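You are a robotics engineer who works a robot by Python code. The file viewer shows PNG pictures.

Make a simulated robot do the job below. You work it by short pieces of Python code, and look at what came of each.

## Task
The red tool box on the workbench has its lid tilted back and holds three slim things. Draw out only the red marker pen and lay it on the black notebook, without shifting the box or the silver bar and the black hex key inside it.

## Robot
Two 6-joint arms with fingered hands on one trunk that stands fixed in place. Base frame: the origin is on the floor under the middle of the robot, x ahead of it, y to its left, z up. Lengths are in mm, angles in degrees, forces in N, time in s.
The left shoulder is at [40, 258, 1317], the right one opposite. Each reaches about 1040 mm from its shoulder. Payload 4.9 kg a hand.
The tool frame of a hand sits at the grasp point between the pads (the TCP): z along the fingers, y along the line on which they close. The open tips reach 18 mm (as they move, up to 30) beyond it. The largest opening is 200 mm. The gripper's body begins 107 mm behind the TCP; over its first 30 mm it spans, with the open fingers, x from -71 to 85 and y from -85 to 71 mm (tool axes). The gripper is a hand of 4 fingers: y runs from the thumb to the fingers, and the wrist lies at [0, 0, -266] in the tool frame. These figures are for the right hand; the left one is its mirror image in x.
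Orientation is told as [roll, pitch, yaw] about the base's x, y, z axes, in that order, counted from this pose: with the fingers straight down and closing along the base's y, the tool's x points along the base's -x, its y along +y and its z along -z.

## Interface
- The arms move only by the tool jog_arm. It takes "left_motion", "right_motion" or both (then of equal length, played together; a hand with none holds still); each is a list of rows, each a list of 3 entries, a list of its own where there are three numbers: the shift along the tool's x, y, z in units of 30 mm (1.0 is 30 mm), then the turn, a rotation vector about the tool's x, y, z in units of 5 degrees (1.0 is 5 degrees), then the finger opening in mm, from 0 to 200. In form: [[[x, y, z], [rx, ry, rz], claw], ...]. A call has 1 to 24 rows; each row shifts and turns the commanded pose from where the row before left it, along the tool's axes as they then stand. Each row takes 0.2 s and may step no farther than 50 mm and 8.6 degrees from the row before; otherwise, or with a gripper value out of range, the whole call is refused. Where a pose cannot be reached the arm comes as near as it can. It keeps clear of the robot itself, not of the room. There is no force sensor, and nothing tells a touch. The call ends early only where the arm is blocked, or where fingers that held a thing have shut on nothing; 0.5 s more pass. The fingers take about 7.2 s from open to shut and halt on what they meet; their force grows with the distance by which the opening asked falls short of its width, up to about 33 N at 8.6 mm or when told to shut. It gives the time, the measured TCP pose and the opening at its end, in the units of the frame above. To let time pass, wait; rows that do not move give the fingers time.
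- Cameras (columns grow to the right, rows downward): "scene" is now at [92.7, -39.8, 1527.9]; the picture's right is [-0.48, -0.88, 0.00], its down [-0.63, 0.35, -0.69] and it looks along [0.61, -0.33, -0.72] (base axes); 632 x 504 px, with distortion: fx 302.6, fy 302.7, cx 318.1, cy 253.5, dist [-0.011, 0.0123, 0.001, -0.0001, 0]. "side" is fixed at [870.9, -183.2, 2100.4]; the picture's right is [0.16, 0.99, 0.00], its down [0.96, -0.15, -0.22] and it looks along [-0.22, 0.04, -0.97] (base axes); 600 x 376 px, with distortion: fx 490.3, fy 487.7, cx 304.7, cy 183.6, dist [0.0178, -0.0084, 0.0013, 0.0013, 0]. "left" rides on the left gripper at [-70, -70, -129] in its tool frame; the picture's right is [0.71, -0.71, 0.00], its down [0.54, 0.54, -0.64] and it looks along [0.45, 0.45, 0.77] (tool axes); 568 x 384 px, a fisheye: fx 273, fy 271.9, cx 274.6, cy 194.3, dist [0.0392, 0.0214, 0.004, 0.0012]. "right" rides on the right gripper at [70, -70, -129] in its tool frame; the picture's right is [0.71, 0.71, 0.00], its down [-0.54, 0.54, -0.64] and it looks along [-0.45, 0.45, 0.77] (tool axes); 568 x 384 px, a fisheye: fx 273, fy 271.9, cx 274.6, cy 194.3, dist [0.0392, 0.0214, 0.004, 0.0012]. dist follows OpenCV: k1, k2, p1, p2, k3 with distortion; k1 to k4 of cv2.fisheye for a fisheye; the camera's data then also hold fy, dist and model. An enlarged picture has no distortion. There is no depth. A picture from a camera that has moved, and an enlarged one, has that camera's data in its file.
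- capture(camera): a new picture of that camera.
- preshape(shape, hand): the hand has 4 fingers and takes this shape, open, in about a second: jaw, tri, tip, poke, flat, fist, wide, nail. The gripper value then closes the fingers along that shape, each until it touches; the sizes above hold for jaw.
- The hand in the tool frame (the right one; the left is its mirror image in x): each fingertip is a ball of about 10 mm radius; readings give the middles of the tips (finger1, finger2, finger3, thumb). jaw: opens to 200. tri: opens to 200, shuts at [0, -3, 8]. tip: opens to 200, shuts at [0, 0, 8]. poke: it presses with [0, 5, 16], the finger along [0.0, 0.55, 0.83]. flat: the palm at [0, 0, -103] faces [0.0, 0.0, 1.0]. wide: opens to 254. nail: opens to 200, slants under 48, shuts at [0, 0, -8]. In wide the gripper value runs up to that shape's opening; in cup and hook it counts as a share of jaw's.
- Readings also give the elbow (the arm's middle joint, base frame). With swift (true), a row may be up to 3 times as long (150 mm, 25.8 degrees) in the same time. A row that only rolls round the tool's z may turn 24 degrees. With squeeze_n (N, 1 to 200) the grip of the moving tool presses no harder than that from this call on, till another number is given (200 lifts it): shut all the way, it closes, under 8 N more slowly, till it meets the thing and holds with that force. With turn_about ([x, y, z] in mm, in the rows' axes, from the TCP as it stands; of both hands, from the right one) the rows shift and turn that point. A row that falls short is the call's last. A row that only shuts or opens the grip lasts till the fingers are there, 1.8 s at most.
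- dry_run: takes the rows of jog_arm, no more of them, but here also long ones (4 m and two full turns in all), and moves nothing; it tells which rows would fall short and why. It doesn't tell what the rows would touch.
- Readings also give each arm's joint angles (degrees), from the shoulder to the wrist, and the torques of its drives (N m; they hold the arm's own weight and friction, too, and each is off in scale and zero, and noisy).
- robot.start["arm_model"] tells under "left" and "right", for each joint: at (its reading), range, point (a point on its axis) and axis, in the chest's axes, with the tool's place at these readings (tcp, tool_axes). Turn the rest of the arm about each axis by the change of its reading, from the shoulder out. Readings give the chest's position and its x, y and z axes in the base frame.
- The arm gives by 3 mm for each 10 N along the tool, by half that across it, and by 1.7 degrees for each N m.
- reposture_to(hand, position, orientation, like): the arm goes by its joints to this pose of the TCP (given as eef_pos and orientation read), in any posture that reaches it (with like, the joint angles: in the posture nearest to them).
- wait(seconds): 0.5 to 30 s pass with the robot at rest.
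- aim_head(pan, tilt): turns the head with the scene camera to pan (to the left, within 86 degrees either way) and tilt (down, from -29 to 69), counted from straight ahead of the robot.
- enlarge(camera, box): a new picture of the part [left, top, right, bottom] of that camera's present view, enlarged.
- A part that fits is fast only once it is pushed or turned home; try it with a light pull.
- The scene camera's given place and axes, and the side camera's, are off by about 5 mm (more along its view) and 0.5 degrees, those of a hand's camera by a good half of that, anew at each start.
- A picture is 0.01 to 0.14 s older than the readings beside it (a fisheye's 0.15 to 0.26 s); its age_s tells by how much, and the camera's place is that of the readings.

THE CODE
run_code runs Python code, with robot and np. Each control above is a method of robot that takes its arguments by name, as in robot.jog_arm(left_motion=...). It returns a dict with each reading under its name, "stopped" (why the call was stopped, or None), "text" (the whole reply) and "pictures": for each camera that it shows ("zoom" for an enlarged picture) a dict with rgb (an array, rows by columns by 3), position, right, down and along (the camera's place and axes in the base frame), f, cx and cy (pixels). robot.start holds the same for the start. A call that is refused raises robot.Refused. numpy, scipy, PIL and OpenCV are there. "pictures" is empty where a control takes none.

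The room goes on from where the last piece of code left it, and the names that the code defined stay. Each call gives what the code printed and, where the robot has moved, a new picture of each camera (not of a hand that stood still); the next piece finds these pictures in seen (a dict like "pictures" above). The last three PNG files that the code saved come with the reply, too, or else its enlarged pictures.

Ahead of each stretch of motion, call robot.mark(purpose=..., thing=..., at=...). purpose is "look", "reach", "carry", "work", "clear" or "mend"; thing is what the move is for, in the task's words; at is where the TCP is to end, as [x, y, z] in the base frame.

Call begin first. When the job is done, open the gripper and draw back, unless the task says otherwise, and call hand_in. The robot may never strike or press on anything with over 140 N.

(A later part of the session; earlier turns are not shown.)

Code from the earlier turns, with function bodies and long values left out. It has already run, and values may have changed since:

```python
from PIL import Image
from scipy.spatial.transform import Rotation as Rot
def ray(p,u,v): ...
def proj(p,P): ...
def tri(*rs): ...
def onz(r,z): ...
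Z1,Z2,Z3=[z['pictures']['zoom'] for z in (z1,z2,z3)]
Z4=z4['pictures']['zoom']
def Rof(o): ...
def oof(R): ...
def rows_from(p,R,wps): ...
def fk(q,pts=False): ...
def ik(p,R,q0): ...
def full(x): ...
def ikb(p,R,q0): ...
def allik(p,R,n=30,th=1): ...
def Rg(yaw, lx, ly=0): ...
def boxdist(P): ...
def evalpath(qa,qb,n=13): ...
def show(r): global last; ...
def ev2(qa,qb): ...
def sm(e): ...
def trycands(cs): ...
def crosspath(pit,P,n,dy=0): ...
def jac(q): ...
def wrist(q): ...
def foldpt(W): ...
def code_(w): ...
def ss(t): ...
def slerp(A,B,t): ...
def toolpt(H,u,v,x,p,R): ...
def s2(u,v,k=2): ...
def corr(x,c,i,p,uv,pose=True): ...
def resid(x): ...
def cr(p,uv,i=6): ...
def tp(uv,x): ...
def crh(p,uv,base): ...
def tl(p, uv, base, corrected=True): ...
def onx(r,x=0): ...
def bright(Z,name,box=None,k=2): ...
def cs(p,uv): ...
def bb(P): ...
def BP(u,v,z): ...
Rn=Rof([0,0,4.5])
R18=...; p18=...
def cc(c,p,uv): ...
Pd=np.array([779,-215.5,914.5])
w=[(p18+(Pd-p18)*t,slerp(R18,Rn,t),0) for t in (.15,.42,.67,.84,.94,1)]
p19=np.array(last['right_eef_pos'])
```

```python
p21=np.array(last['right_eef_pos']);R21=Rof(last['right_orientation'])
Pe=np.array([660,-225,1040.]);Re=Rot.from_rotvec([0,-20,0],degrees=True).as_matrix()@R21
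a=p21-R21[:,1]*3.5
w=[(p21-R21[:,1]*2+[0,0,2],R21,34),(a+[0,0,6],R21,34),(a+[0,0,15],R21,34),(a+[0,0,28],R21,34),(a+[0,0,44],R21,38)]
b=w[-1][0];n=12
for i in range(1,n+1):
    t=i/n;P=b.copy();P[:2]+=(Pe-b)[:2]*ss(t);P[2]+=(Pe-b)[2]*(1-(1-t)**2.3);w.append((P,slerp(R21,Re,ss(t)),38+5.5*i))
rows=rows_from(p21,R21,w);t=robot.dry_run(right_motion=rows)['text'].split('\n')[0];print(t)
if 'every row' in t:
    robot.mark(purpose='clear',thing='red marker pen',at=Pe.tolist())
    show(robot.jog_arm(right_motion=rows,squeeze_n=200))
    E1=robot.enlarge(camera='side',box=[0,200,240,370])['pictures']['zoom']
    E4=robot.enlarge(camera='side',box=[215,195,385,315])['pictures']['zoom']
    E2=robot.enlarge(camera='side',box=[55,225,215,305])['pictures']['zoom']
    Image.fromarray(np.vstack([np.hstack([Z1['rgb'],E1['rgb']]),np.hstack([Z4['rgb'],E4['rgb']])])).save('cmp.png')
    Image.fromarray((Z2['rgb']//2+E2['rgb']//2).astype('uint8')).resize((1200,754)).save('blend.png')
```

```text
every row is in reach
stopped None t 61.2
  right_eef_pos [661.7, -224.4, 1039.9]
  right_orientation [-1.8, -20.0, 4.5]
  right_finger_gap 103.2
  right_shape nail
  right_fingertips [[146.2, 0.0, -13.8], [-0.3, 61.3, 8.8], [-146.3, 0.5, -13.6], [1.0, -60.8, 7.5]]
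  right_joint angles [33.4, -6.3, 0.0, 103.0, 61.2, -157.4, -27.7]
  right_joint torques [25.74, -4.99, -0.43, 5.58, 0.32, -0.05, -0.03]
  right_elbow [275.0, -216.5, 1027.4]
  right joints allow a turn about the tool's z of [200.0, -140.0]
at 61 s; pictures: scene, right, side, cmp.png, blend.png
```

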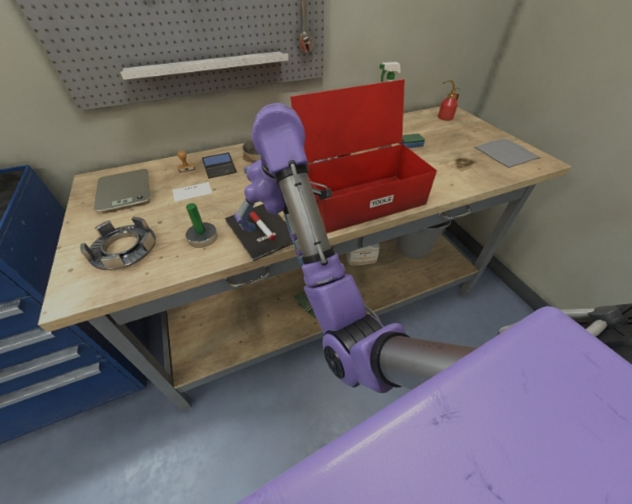

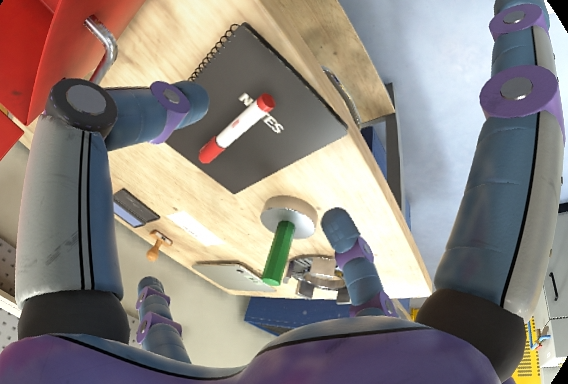

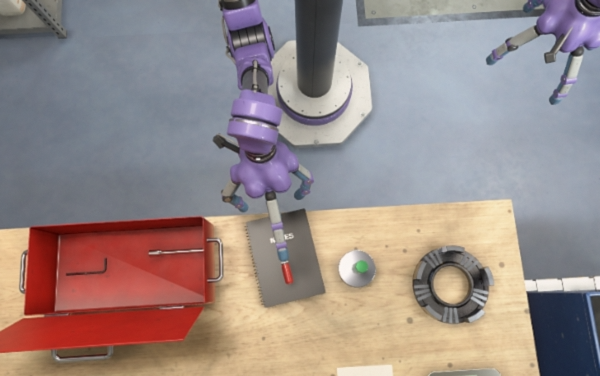

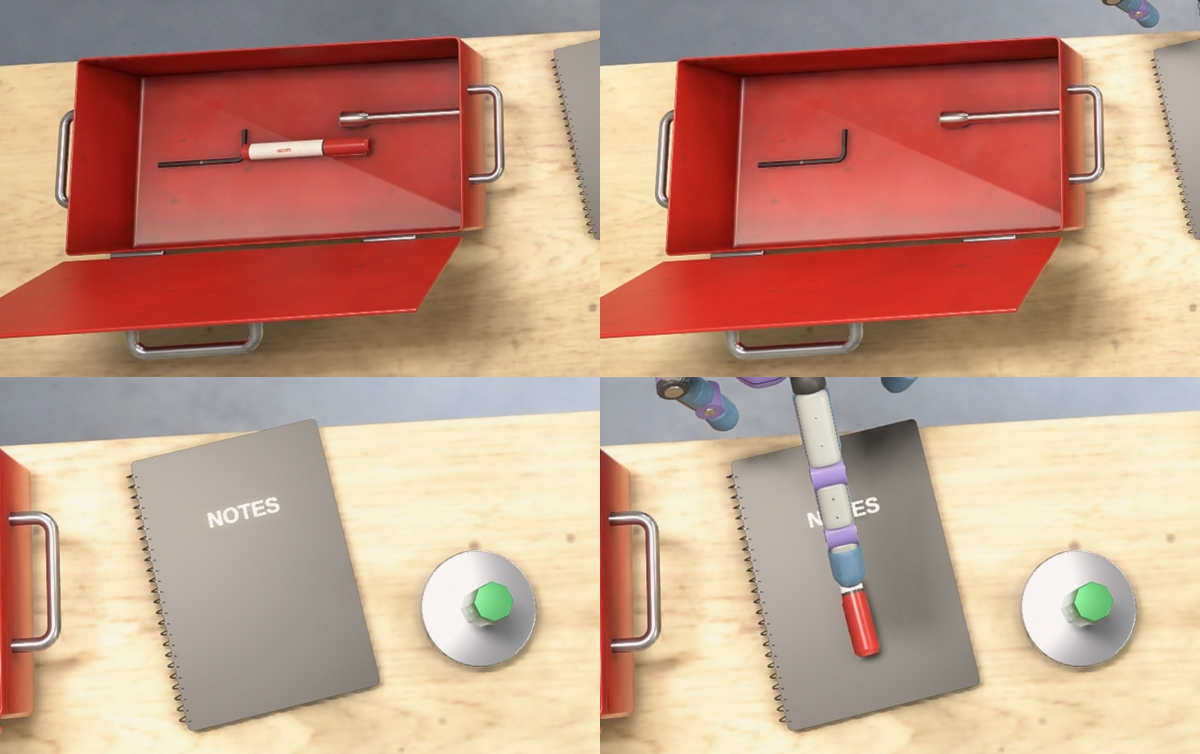

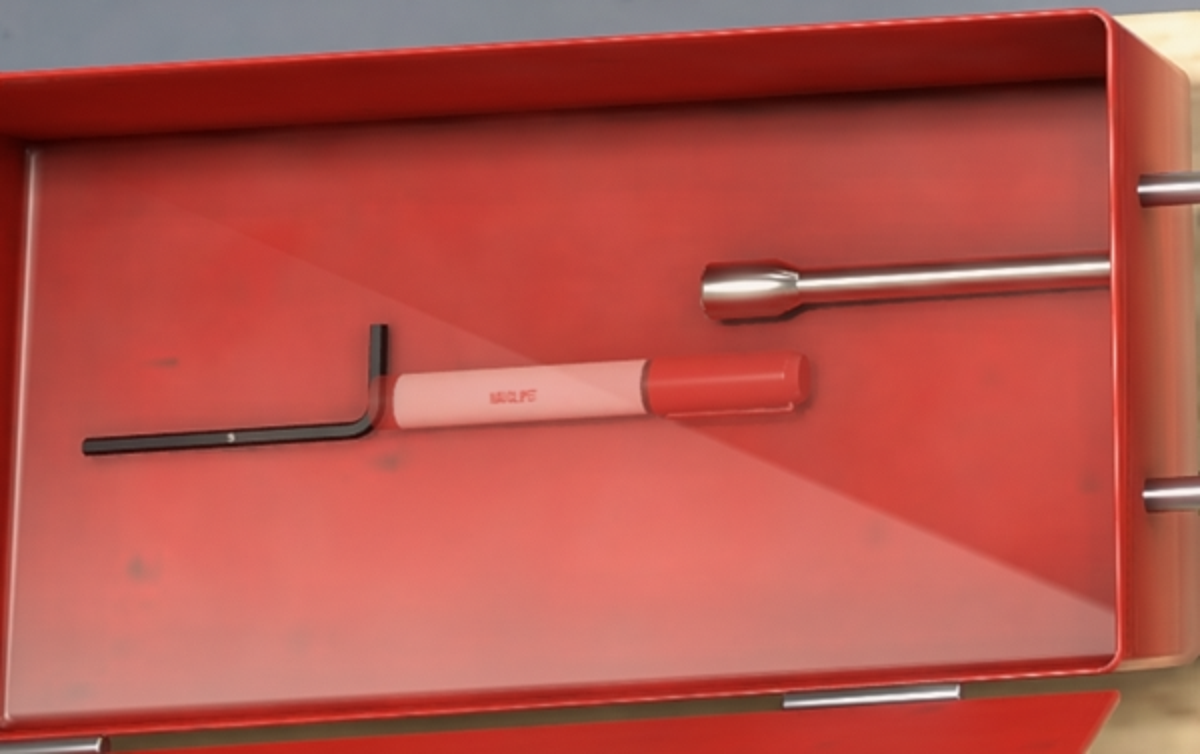

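Request:
hand_in()

```text
Handed in.
```

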